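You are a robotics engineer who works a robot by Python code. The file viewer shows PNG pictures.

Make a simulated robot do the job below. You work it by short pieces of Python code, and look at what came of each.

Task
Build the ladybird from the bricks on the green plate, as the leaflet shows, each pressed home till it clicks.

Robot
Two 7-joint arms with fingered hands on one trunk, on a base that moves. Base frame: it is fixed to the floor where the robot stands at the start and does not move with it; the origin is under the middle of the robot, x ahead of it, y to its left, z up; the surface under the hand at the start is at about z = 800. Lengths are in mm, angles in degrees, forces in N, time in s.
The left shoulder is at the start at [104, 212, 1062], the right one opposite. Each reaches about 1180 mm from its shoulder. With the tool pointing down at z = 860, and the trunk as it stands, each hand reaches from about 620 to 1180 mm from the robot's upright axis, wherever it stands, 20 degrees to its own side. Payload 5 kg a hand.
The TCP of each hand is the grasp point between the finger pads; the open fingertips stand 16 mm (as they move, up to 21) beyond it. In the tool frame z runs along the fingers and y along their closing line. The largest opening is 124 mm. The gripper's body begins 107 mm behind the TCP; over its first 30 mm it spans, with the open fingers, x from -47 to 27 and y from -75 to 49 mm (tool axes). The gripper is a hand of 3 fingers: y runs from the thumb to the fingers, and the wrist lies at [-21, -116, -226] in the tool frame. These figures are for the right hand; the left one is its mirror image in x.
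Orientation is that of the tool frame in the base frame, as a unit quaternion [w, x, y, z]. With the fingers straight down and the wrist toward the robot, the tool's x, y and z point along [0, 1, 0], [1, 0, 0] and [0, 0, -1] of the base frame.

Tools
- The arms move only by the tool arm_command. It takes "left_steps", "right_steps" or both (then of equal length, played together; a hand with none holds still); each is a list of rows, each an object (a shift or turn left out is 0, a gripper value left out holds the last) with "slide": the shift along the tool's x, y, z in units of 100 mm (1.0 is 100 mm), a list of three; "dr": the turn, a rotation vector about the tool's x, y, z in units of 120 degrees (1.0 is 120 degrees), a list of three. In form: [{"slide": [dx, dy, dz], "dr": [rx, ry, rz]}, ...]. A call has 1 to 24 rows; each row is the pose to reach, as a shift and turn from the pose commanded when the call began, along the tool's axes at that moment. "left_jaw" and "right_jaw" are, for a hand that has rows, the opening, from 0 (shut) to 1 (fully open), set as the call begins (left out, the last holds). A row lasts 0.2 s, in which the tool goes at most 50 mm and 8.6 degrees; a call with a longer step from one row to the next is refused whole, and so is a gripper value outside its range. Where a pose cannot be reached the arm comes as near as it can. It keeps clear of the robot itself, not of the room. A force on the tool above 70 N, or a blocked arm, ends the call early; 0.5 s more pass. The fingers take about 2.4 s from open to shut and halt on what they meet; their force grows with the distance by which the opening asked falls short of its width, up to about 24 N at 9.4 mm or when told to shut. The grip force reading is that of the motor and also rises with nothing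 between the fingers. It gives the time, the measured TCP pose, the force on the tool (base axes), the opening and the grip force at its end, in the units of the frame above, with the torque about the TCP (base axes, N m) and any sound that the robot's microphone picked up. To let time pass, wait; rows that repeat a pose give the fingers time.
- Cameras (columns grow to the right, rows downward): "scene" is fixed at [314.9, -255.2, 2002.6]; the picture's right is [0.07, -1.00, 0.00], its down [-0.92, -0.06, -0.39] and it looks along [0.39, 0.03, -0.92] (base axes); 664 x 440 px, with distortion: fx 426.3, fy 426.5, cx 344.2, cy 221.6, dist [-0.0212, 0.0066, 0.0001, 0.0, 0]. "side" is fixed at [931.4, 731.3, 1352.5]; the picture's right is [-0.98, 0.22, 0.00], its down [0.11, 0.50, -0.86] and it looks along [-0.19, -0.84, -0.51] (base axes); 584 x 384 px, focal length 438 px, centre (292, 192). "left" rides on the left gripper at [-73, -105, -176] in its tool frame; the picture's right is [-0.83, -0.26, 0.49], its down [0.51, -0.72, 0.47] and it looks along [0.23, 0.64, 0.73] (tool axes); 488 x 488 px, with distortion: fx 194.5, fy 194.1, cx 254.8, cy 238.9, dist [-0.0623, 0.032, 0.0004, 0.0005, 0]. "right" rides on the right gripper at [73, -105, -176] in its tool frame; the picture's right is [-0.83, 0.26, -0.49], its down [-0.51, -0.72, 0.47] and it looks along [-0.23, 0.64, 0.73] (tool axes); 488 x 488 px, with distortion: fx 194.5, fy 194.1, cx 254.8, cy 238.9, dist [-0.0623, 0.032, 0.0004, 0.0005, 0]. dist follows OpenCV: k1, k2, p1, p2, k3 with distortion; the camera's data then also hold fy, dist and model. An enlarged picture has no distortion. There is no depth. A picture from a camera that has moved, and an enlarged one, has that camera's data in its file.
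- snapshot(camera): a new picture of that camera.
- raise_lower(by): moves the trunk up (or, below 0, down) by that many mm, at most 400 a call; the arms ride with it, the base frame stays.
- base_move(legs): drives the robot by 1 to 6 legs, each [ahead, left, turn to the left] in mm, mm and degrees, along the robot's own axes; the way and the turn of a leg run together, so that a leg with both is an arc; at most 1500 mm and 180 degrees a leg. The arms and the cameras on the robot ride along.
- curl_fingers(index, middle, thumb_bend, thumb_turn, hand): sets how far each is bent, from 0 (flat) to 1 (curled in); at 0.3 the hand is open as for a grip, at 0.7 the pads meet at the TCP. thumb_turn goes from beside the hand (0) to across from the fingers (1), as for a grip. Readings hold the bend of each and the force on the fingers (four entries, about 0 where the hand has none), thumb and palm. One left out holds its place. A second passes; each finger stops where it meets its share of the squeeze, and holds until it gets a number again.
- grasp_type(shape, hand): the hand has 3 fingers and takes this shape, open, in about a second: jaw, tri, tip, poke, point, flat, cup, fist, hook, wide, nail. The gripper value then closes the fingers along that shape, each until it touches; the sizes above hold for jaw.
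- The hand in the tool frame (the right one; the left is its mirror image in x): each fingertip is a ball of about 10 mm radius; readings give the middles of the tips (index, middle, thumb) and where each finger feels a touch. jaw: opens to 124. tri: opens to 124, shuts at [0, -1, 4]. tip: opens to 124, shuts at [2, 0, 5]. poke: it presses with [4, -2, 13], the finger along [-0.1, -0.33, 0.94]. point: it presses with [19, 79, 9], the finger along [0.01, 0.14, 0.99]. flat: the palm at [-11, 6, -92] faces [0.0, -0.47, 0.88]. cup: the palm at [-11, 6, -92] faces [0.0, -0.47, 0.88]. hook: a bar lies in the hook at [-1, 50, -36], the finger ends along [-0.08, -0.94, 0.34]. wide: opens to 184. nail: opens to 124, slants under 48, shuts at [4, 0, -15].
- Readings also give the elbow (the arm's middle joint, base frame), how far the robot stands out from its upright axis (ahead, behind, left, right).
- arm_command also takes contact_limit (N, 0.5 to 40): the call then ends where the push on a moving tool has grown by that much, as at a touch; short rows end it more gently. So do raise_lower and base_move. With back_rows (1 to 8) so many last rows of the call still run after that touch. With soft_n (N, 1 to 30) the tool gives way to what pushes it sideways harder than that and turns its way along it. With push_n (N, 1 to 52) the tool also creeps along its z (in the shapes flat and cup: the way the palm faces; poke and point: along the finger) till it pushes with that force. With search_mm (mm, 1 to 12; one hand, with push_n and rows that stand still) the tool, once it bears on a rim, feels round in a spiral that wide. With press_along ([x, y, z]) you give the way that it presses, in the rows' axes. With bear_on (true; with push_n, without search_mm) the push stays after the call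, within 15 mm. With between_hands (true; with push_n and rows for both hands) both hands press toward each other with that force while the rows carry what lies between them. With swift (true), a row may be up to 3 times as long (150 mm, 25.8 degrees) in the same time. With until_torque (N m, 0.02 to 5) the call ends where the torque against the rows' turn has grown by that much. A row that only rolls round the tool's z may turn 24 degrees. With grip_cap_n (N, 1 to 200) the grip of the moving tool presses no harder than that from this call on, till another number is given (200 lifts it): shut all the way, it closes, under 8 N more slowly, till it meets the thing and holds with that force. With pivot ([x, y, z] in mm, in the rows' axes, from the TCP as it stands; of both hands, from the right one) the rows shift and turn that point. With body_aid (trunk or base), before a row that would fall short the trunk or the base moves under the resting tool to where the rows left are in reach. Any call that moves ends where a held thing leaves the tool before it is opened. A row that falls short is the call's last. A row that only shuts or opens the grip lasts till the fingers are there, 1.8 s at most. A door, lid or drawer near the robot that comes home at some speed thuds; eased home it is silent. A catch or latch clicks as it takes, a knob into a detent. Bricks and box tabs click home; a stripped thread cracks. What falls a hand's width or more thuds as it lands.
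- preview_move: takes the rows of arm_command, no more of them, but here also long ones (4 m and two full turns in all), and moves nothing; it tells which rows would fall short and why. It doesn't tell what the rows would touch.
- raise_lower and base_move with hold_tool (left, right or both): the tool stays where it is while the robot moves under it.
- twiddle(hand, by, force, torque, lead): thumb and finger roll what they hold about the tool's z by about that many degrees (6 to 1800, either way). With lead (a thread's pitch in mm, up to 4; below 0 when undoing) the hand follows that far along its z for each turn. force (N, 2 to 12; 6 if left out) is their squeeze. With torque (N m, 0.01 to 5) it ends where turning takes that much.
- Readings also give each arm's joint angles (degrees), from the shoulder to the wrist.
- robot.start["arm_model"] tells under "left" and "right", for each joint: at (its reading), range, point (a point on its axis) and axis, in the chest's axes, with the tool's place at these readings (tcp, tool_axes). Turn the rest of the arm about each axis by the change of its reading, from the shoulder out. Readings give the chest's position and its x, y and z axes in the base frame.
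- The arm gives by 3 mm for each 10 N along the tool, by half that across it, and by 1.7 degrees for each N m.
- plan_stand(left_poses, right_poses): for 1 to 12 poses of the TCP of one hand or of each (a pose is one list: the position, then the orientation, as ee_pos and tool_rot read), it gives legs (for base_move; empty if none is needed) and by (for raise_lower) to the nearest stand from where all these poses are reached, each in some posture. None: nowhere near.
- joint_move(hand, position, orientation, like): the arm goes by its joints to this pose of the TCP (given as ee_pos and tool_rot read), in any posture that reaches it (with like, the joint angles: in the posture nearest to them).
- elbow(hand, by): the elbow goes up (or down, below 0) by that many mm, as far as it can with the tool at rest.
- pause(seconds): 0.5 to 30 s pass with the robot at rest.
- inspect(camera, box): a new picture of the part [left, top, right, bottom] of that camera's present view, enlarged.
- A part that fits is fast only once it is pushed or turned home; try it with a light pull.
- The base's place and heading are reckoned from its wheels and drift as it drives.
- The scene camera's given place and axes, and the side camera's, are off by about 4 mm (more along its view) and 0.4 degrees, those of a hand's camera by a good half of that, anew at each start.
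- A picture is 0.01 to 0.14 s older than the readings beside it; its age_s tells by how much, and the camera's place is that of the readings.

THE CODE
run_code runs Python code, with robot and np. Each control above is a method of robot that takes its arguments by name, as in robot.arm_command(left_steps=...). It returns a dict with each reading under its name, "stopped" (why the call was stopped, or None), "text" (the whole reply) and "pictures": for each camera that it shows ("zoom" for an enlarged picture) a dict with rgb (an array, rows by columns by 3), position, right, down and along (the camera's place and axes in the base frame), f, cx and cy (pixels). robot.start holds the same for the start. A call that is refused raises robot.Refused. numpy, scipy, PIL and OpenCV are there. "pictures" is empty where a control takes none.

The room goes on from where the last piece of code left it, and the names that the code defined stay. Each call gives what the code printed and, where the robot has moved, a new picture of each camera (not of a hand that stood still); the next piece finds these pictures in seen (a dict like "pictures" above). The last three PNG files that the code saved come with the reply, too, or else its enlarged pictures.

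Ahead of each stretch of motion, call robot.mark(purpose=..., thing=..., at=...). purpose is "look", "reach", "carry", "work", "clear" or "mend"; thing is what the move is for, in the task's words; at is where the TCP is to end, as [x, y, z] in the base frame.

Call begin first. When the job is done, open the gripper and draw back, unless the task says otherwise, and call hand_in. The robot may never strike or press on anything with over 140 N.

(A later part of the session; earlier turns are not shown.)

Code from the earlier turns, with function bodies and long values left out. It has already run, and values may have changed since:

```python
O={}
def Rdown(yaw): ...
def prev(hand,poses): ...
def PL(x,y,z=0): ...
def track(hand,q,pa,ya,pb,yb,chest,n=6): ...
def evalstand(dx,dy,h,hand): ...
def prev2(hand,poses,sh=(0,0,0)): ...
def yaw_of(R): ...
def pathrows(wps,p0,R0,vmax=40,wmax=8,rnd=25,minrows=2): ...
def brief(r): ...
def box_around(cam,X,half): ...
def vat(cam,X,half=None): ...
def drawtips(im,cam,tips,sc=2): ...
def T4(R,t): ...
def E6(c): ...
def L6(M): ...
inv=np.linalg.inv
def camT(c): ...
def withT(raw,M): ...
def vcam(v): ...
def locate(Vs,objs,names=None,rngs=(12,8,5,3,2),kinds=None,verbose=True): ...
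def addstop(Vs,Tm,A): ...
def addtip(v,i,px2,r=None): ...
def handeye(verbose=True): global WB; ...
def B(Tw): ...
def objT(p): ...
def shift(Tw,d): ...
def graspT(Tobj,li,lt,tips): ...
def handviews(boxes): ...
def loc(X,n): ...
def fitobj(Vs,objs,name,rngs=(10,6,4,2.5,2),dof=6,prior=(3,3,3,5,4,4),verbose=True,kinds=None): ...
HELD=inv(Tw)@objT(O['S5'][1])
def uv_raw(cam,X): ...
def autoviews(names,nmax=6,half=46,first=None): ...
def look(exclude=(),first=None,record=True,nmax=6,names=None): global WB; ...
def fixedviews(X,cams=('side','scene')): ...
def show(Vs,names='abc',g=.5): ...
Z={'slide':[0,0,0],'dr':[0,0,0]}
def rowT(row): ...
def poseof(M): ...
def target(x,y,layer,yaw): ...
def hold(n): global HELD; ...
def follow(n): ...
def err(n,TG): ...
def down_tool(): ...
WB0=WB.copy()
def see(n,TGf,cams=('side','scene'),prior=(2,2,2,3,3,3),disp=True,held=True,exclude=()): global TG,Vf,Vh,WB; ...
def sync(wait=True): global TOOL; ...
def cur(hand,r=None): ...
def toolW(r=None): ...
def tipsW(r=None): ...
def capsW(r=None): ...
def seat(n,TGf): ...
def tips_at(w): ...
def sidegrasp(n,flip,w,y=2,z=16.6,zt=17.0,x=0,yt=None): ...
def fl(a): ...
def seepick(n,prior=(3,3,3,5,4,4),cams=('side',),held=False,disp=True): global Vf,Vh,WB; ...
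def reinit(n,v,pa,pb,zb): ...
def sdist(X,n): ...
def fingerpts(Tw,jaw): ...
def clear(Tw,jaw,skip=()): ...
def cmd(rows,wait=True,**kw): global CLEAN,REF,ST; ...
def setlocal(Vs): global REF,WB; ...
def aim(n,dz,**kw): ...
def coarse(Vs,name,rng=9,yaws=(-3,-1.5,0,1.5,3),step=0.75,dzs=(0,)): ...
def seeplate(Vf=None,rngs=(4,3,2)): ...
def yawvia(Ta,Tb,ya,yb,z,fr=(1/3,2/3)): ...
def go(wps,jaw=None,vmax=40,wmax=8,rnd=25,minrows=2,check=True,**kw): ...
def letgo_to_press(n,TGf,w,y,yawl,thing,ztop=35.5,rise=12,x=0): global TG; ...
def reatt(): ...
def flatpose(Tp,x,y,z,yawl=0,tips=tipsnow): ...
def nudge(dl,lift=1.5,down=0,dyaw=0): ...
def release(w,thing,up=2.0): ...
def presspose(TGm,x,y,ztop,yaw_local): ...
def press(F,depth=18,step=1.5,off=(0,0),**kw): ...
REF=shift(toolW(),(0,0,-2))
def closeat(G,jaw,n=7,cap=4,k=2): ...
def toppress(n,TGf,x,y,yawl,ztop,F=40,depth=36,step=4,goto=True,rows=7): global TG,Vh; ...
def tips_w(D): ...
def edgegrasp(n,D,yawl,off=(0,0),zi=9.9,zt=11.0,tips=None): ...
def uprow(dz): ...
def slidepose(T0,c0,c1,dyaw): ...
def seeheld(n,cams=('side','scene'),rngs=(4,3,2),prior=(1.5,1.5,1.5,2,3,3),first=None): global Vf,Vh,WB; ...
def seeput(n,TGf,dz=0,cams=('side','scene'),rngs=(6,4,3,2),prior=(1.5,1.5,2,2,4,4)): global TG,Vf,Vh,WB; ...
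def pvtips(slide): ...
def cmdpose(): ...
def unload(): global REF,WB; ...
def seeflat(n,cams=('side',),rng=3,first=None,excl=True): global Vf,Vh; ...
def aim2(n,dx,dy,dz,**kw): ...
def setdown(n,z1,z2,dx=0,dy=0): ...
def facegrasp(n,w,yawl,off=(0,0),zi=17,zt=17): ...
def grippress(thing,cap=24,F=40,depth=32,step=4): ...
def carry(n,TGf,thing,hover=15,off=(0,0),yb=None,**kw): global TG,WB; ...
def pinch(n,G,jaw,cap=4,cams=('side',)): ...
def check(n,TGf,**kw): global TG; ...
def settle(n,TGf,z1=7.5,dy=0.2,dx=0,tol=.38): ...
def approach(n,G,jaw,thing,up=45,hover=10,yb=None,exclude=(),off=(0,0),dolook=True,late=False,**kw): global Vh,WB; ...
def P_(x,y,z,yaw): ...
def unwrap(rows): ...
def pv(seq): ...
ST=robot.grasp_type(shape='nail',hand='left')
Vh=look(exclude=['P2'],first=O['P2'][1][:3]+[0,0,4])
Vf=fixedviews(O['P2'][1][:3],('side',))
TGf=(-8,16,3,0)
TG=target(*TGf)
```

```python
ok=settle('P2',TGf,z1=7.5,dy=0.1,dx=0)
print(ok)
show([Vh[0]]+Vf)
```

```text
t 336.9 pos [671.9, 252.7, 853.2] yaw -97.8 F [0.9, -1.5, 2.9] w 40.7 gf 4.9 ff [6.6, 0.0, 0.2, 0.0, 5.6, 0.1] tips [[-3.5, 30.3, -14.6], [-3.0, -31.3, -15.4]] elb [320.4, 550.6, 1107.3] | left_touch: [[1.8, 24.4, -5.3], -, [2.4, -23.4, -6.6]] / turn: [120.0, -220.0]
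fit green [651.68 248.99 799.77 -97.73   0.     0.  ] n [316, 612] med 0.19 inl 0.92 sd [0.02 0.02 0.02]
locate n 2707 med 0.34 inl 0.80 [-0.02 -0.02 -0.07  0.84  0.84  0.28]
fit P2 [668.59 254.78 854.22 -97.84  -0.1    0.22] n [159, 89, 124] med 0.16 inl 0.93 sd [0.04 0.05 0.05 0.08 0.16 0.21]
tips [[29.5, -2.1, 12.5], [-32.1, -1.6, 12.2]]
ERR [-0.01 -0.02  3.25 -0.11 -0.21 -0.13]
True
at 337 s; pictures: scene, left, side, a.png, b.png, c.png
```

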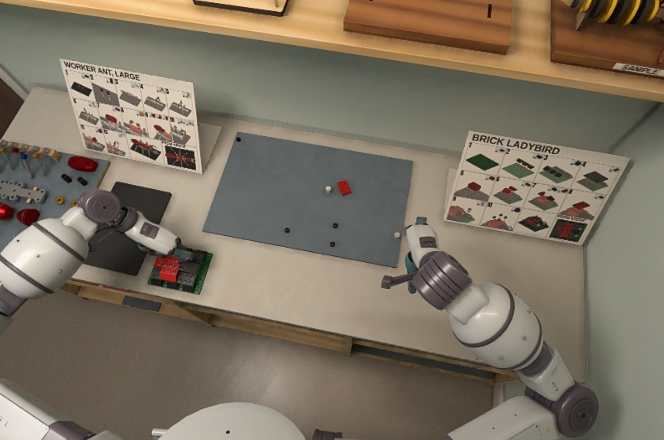

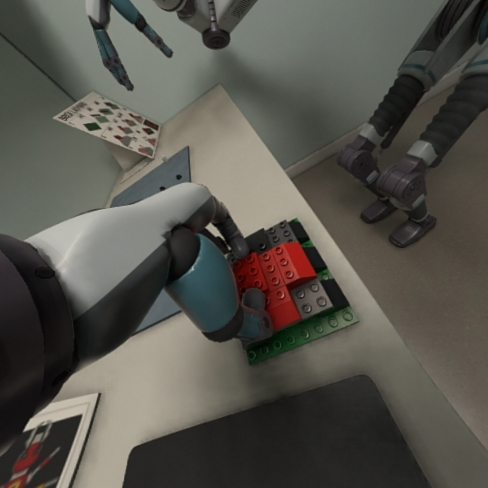

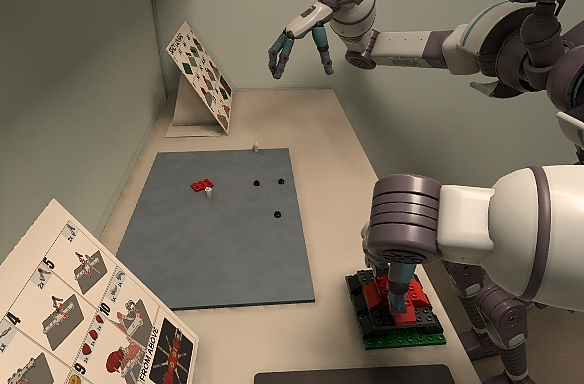

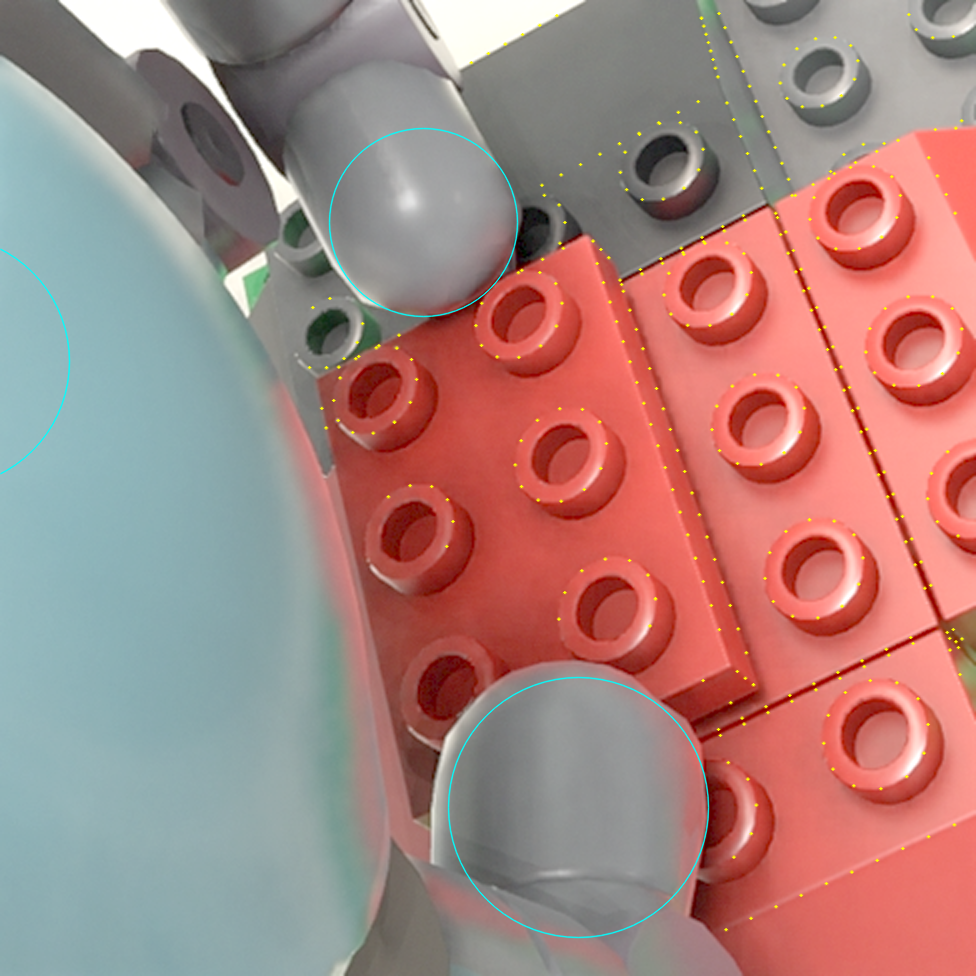

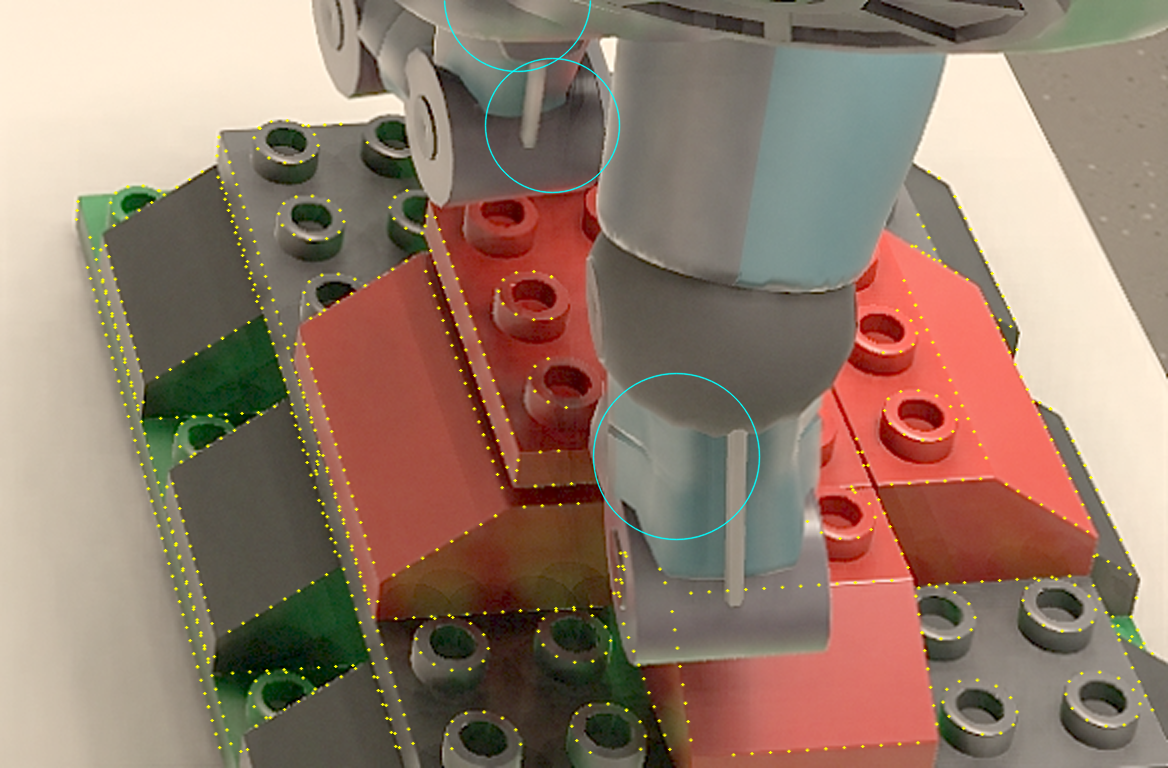

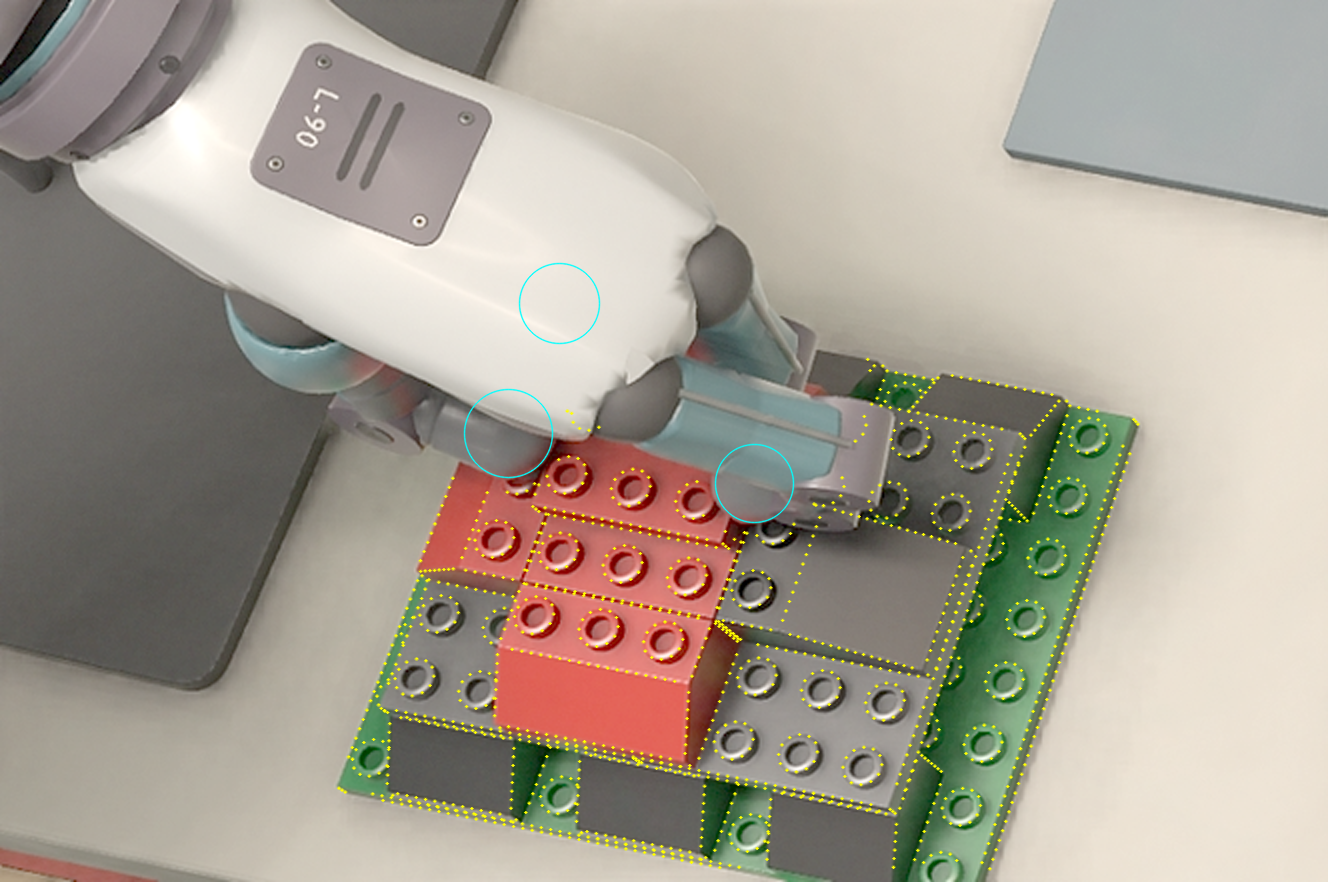

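```python
robot.mark(purpose='clear',thing='red 2x3 plate',at=fl(cur('left')[0]+[0,0,33]))
cmd([uprow(0.8),uprow(2.2),uprow(3.5)],left_jaw=51/124,wait=False)
if ST['left_finger forces'][0]<1 and ST['left_finger forces'][4]<1:
    Gp=presspose(TG,0,0,29.5,0)
    go([B(shift(REF,(0,0,12))),B(Gp)],vmax=14,check=False,rnd=6)
    e=seeput('P2',TGf,dz=3.3)
    show([Vh[0]]+Vf)
```

```text
t 338.8 pos [673.0, 250.7, 854.5] yaw -97.8 F [0.6, -0.1, 0.2] w 51.3 gf 0.0 ff [0.0, 0.0, 0.0, 0.1, 0.0, 0.1] tips [[-2.5, 35.8, -12.0], [-2.7, -36.2, -13.3]] elb [324.3, 550.2, 1105.5] | turn: [120.0, -220.0]
t 340.2 pos [673.2, 249.6, 886.6] yaw -81.3 F [-0.3, -0.3, 0.1] w 50.9 gf 0.0 ff [0.0, 0.0, 0.0, 0.0, 0.0, 0.1] tips [[-3.2, 34.7, -12.2], [-2.7, -36.2, -13.3]] elb [279.2, 566.3, 1106.9] | turn: [140.0, -200.0]
fit green [651.66 248.99 799.77 -97.74   0.     0.  ] n [326, 596] med 0.19 inl 0.91 sd [0.02 0.03 0.02]
locate n 4276 med 0.31 inl 0.83 [ 0.02 -0.02  0.05  0.97  0.42 -0.9 ]
fit P2 [668.55 254.78 854.23 -97.85  -0.15   0.24] n [195, 233, 229] med 0.19 inl 0.95 sd [0.03 0.03 0.04 0.07 0.11 0.17]
ERR [-0.01 -0.05  3.26 -0.11 -0.22 -0.18] tips [[35.2, 9.1, 43.1], [-32.9, -10.5, 43.4]]
at 340 s; pictures: scene, left, side, a.png, b.png, c.png
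```

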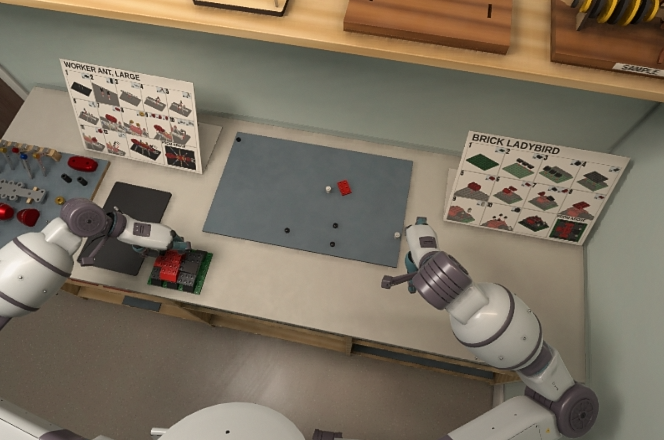

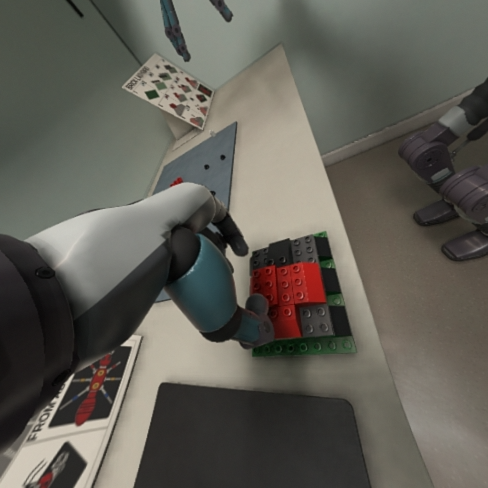

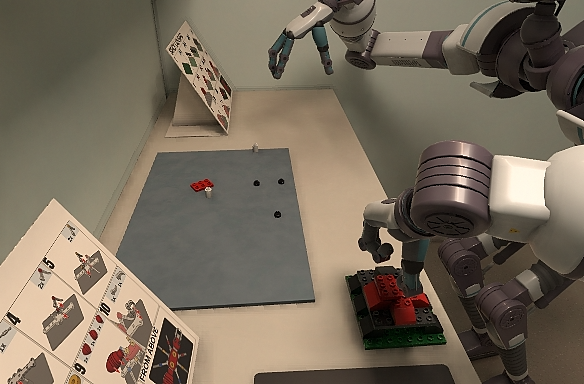

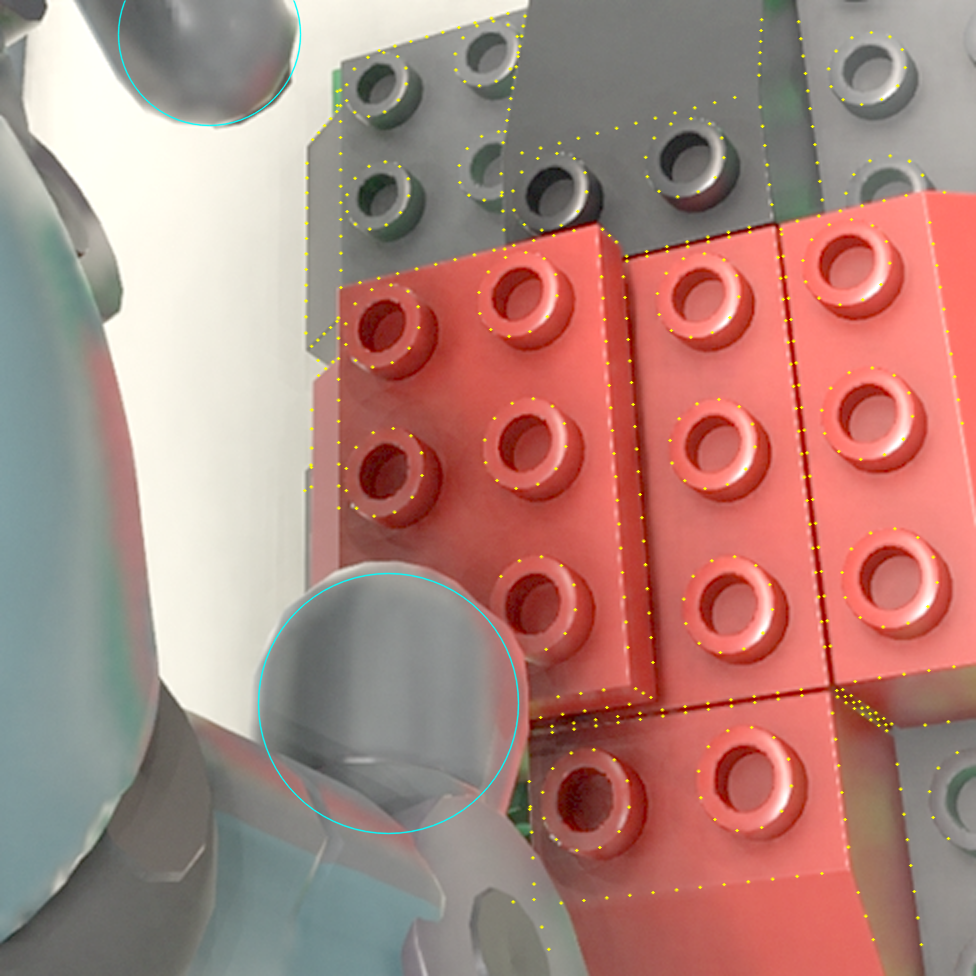

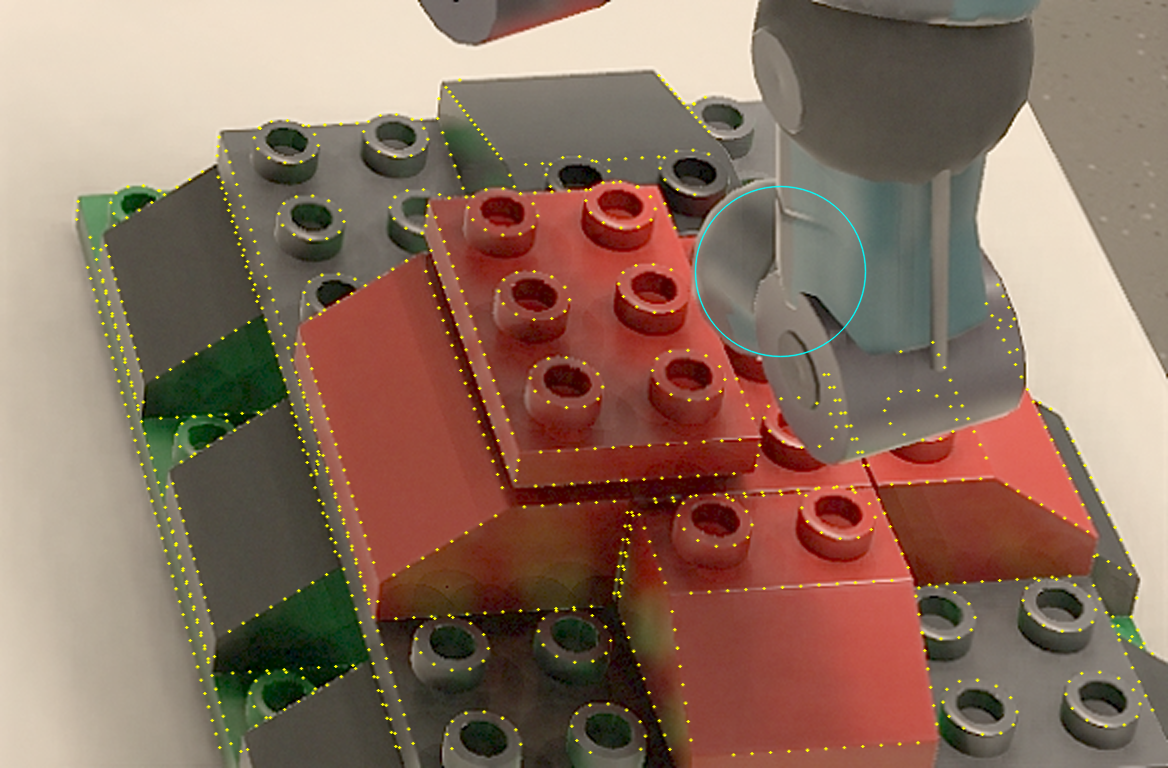

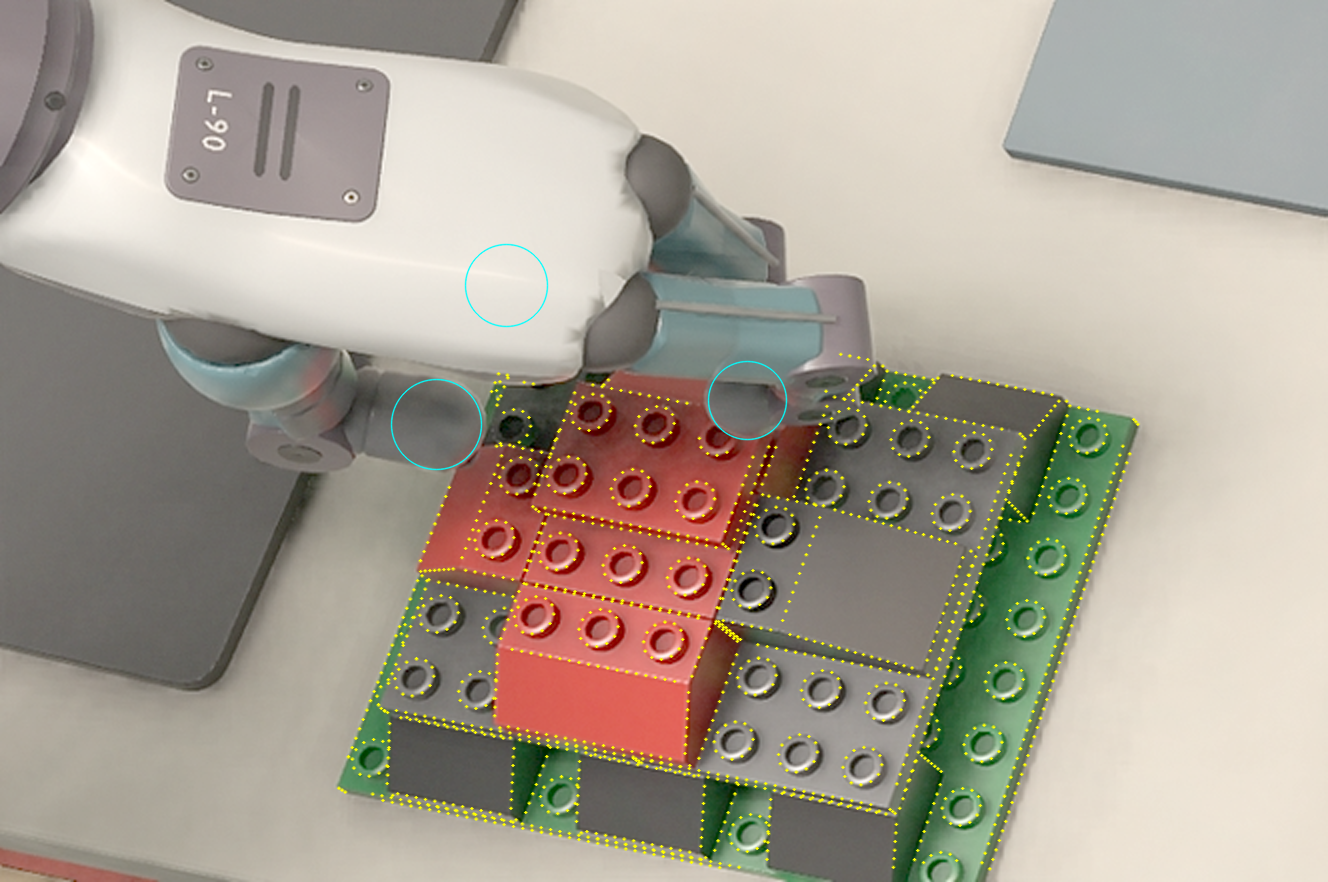

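```python
robot.mark(purpose='work',thing='red 2x3 plate',at=fl(cur('left')[0]-[0,0,12]))
ST=robot.grasp_type(shape='tip',hand='left'); sync(); print(brief(ST))
TG=target(*TGf)
go([B(presspose(TG,0,0,28.0,0))],jaw=2/124,vmax=3,minrows=11,check=False,grip_cap_n=24)
print(ST['left_fingertips'])
Vh=look(first=O['P2'][1][:3]+[0,0,15]); tl=((tipsW()-TG[:3,3])@TG[:3,:3])[[0,2]]; print(tl.round(1))
show([Vh[0]])
```

```text
t 341.1 pos [673.1, 249.7, 886.3] yaw -81.5 F [0.2, 1.0, 0.5] w 114.5 gf 0.1 ff [0.0, 0.1, 0.0, 0.0, 0.0, 0.0] tips [[0.0, 70.3, 2.8], [-1.7, -72.0, 1.1]] elb [279.2, 566.3, 1106.9]
t 347.5 pos [674.0, 248.6, 885.4] yaw -81.4 F [0.4, -0.3, -0.6] w 0.1 gf 24.1 ff [0.1, 0.0, 0.0, 0.1, 0.1, 0.0] tips [[-5.2, 3.8, 5.1], [1.1, -8.9, 3.2]] elb [280.0, 568.1, 1104.6] | turn: [140.0, -200.0]
[[-5.2, 3.8, 5.1], [11.3, -2.9, -71.1], [1.1, -8.9, 3.2]]
locate n 5428 med 0.29 inl 0.84 [ 0.11 -0.04 -0.06  0.61  0.39  0.75]
[[ 7.5 -1.3 27.5]
 [-6.5  1.2 29.1]]
at 348 s; pictures: scene, left, side, a.png
```

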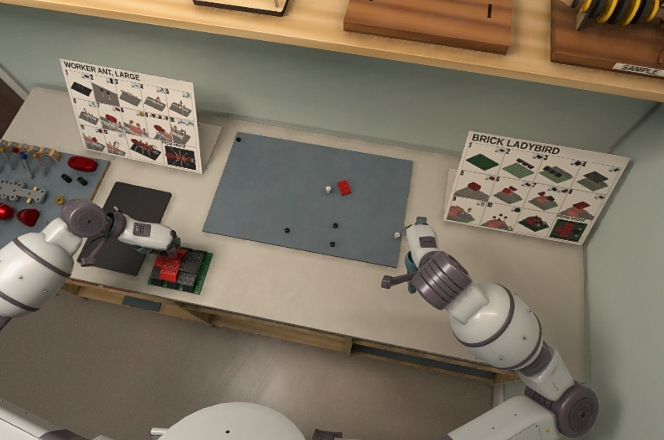

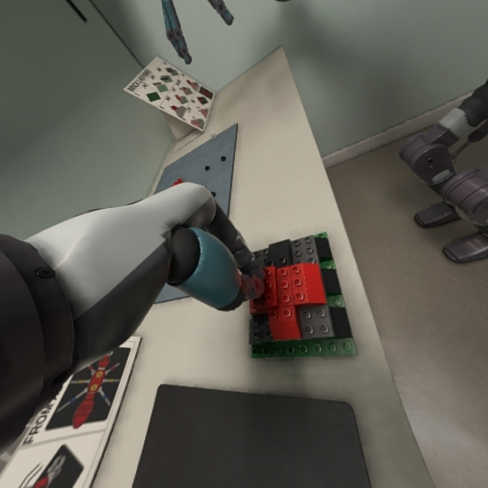

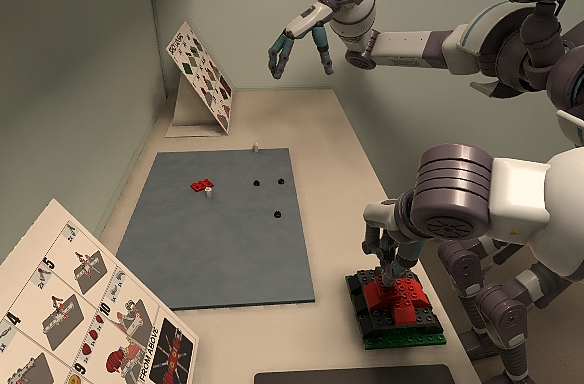

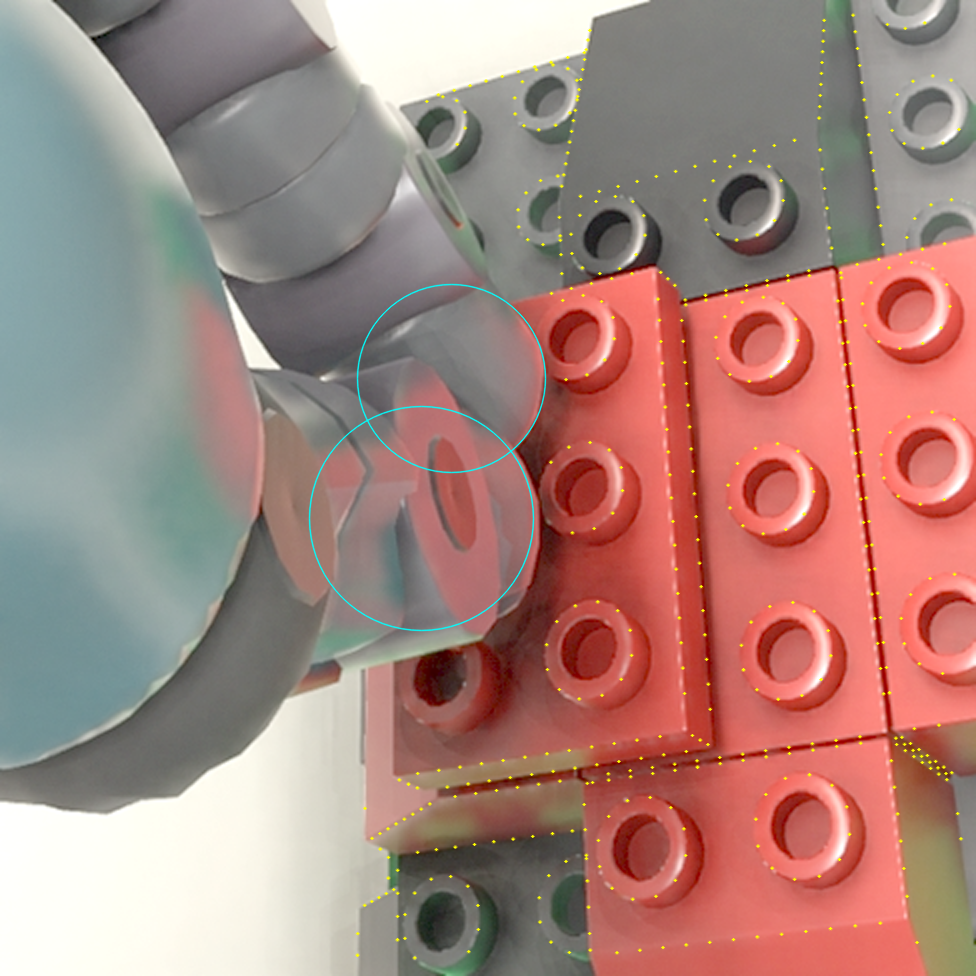

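```python
r=press(40,depth=36,step=4)
print('click' in r['text'])
```

```text
t 349.9 pos [673.2, 248.3, 873.7] yaw -81.4 F [2.4, 1.7, 5.2] w 0.1 gf 24.6 ff [0.0, 0.0, 0.1, 0.0, 0.0, 0.0] tips [[-3.6, 4.3, 4.7], [2.4, -8.9, 2.2]] elb [279.9, 566.2, 1101.2] STOPPED:stopped in row 9 (left hand): force | turn: [140.0, -200.0] / heard: click
True
at 350 s; pictures: scene, left, side
```

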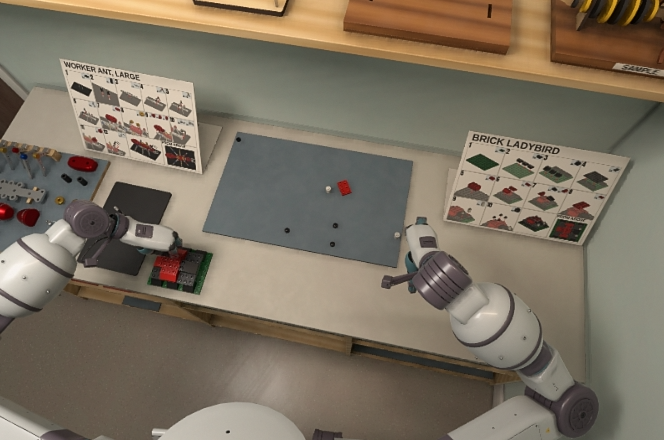

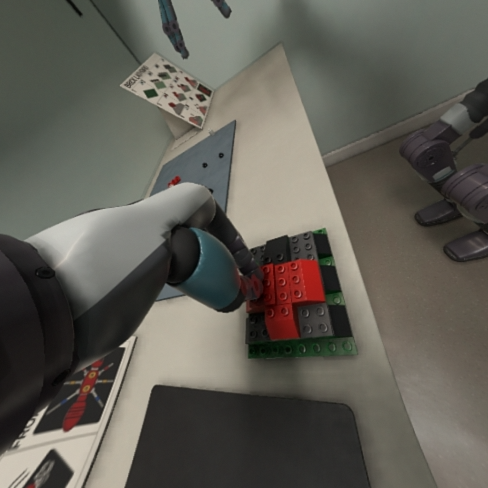

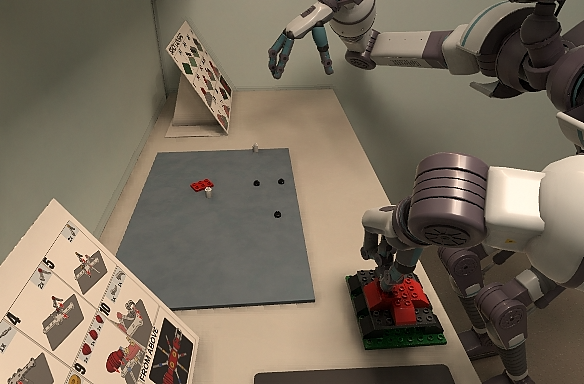

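```python
e=seeput('P2',TGf,dz=0)
show([Vh[0]]+Vf)
seat('P2',TGf); TOP=63
print(O['P1'], O['W1'])
```

```text
fit green [651.55 249.27 799.77 -97.73   0.     0.  ] n [320, 600] med 0.21 inl 0.91 sd [0.02 0.03 0.02]
locate n 4559 med 0.31 inl 0.83 [-0.02 -0.03 -0.    0.08 -0.42  0.2 ]
fit P2 [668.5  255.02 850.97 -97.78  -0.17  -0.16] n [131, 126, 126] med 0.18 inl 0.94 sd [0.05 0.05 0.06 0.1  0.16 0.25]
ERR [ 0.03  0.02  0.   -0.05  0.19 -0.14] tips [[8.1, 1.6, 16.8], [-6.3, 3.7, 19.0]]
['rp', array([ 944.18, -217.25,  807.62, -156.61])] ['w', array([ 930.68, -167.9 ,  807.62,   -0.  ])]
at 350 s; pictures: a.png, b.png, c.png
```

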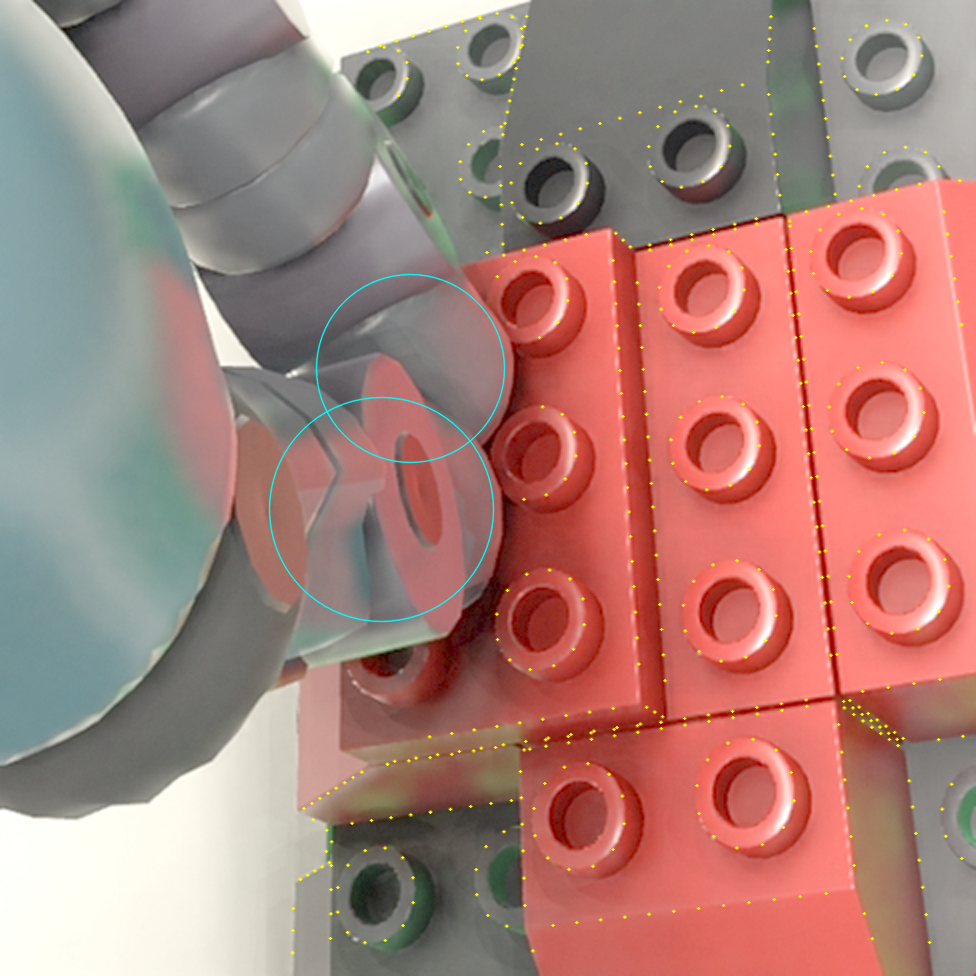

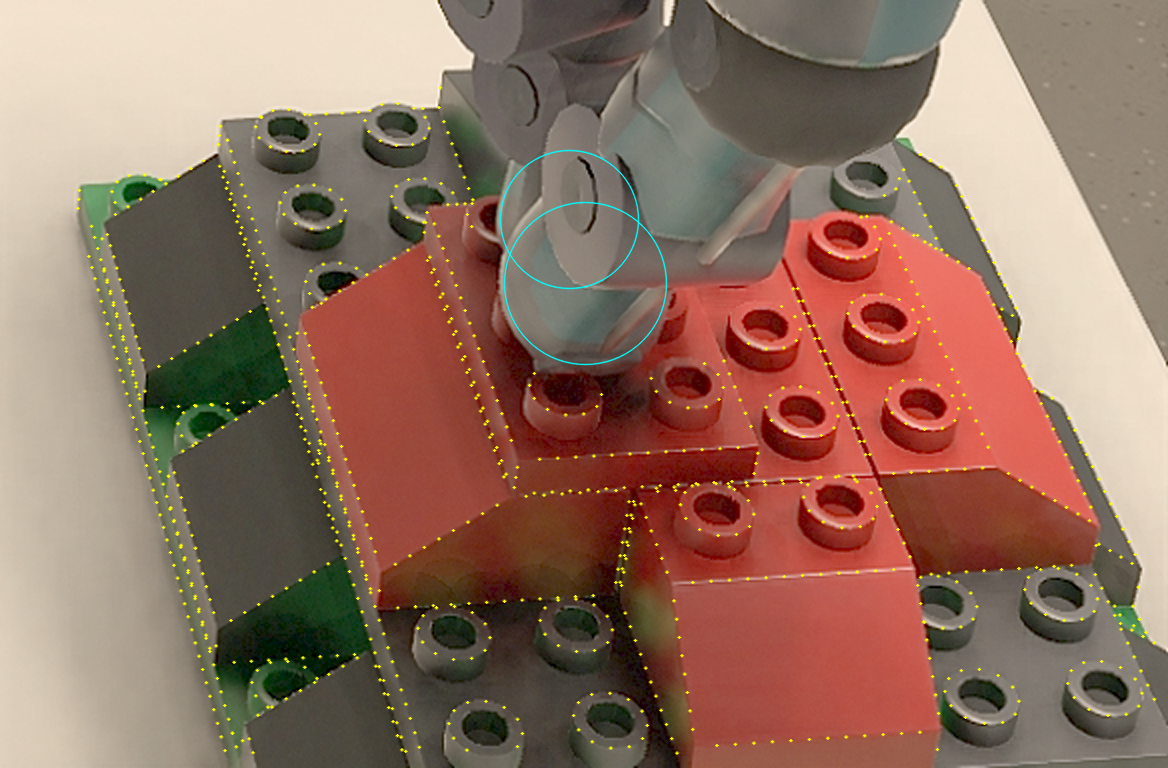

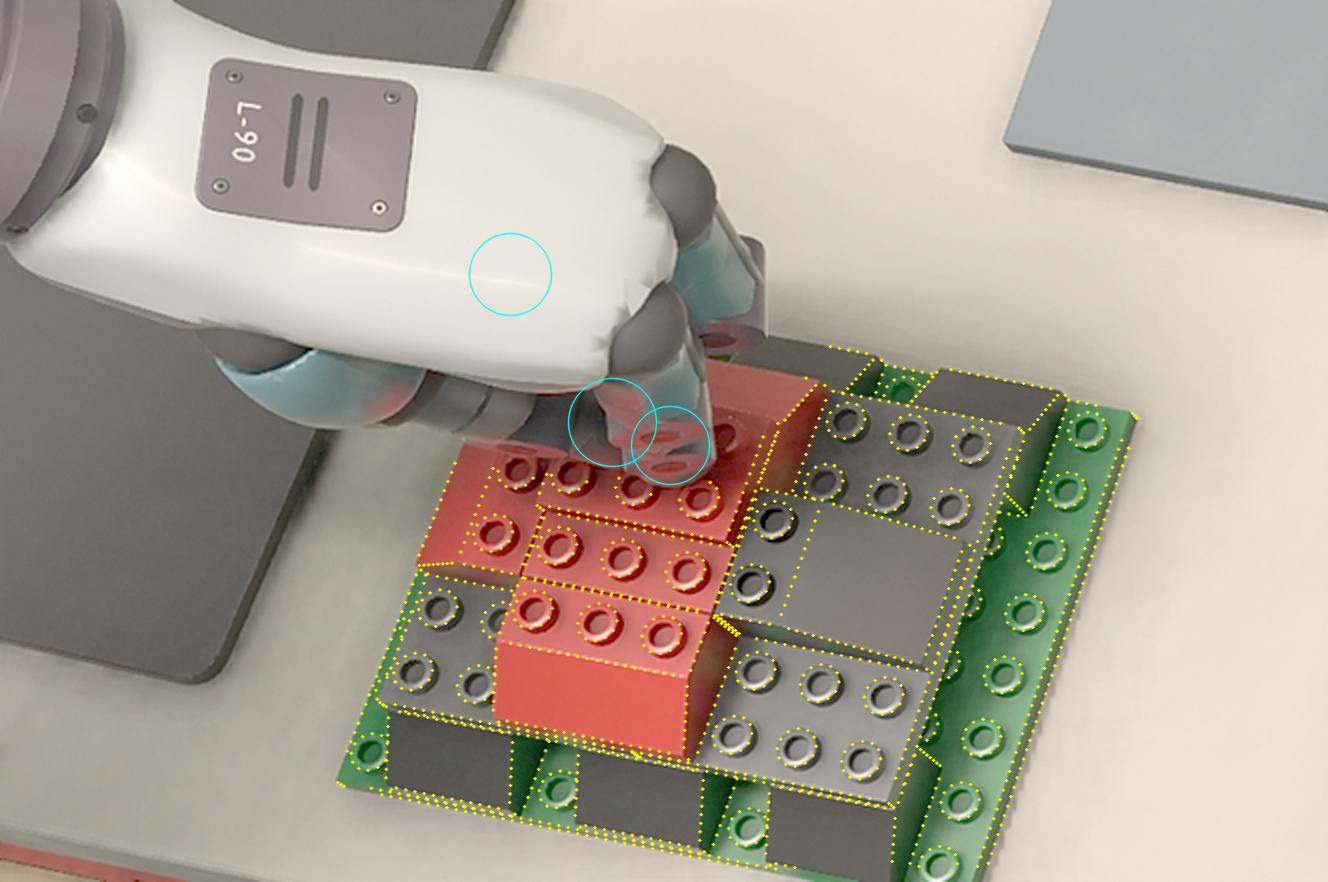

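```python
def nailpose(n,yaw,z,ty=0.4,tx=1.3):
    R=Rdown(yaw); return T4(R,O[n][1][:3]+R@[tx,ty,0]+[0,0,z])
Vf=fixedviews(O['P1'][1][:3]); fitobj(Vf,O,'P1',dof=3,rngs=(4,3,2))
G=nailpose('P1',O['P1'][1][3]+180,0)
unload(); WB=WB0.copy(); p0,R0=B(REF)
zt=O['green'][1][2]+TOP+42
seq=[shift(REF,(0,0,zt-REF[2,3])),shift(G,(0,0,zt-G[2,3])),shift(G,(0,0,20)),G]
print(zt,REF[:3,3]); pv(seq)
# placing pose
Gp=target(-8,-16,3,180)@inv(inv(G)@objT(O['P1'][1]))
print(yaw_of(Gp[:3,:3])); pv(seq+[shift(G,(0,0,80)),shift(Gp,(0,0,30)),Gp])
```

```text
fit P1 [ 944.21 -217.27  807.62 -156.68    0.      0.  ] n [246, 259] med 0.17 inl 0.92 sd [0.04 0.04 0.15]
cmdpose res 0.4 vs reading [-1.   1.6 -2.1] [ 0.14 -0.16  0.32]
904.77 [670.89 253.73 870.2 ]
every row is in reach
-97.72942865583401
every row is in reach
at 350 s; pictures: scene, side, 2523_zoom.png, 2525_zoom.png
```

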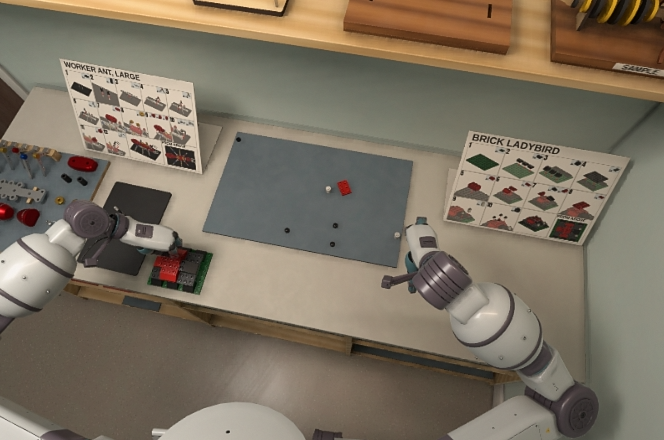

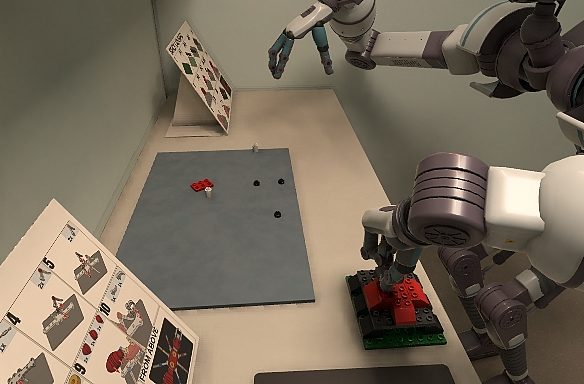

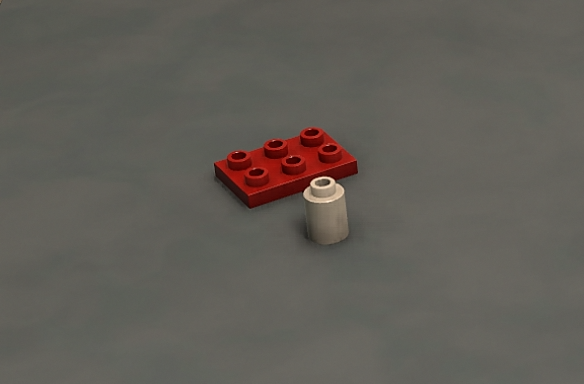

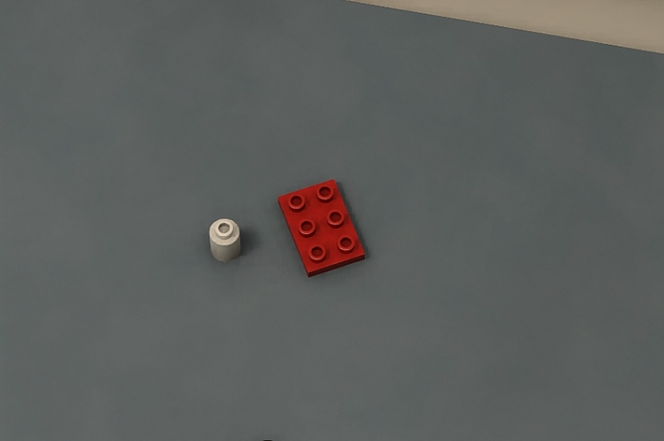

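```python
robot.mark(purpose='clear',thing='red 2x3 plate',at=fl(B(shift(REF,(0,0,30)))[0]))
go([B(shift(REF,(0,0,30)))],vmax=20,check=False)
robot.mark(purpose='reach',thing='second red 2x3 plate',at=fl(B(G)[0]))
ST=robot.grasp_type(shape='nail',hand='left'); sync(); print(brief(ST))
go([B(shift(G,(0,0,REF[2,3]-G[2,3]-10))),B(shift(G,(0,0,15)))],jaw=53/124,grip_cap_n=8)
seeflat('P1',excl=False)
show([Vh[0]]+Vf)
```

```text
t 351.0 pos [672.2, 247.7, 899.8] yaw -81.4 F [0.9, -0.3, -0.2] w 0.1 gf 23.9 ff [0.1, 0.0, 0.1, 0.0, 0.1, 0.2] tips [[-4.1, 3.5, 4.7], [2.4, -8.9, 2.2]] elb [280.4, 566.8, 1104.6] | turn: [140.0, -200.0]
t 351.9 pos [672.2, 247.7, 900.0] yaw -81.4 F [1.0, 0.3, -0.5] w 119.5 gf 0.0 ff [0.0, 0.0, 0.0, 0.0, 0.0, 0.1] tips [[-0.2, 68.8, 4.4], [-1.0, -64.4, 4.3]] elb [282.4, 567.0, 1105.0]
t 355.8 pos [947.0, -221.2, 825.1] yaw 23.3 F [1.1, 0.2, 0.3] w 52.8 gf 0.0 ff [0.0, 0.1, 0.0, 0.1, 0.0, 0.0] tips [[-2.3, 36.2, -11.0], [-2.7, -37.6, -12.4]] elb [608.9, 123.4, 1150.9] | turn: [140.0, -70.0]
locate n 344 med 0.23 inl 0.91 [ 0.03 -0.03  0.05 -0.68  0.77  0.57]
fit P1 [ 944.21 -217.28  807.62 -156.68    0.      0.  ] n [185, 245] med 0.18 inl 0.94 sd [0.02 0.03 0.1 ]
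tips [[-37.4, 1.0, 26.2], [36.4, 1.3, 27.6]]
at 356 s; pictures: scene, left, side, a.png, b.png
```

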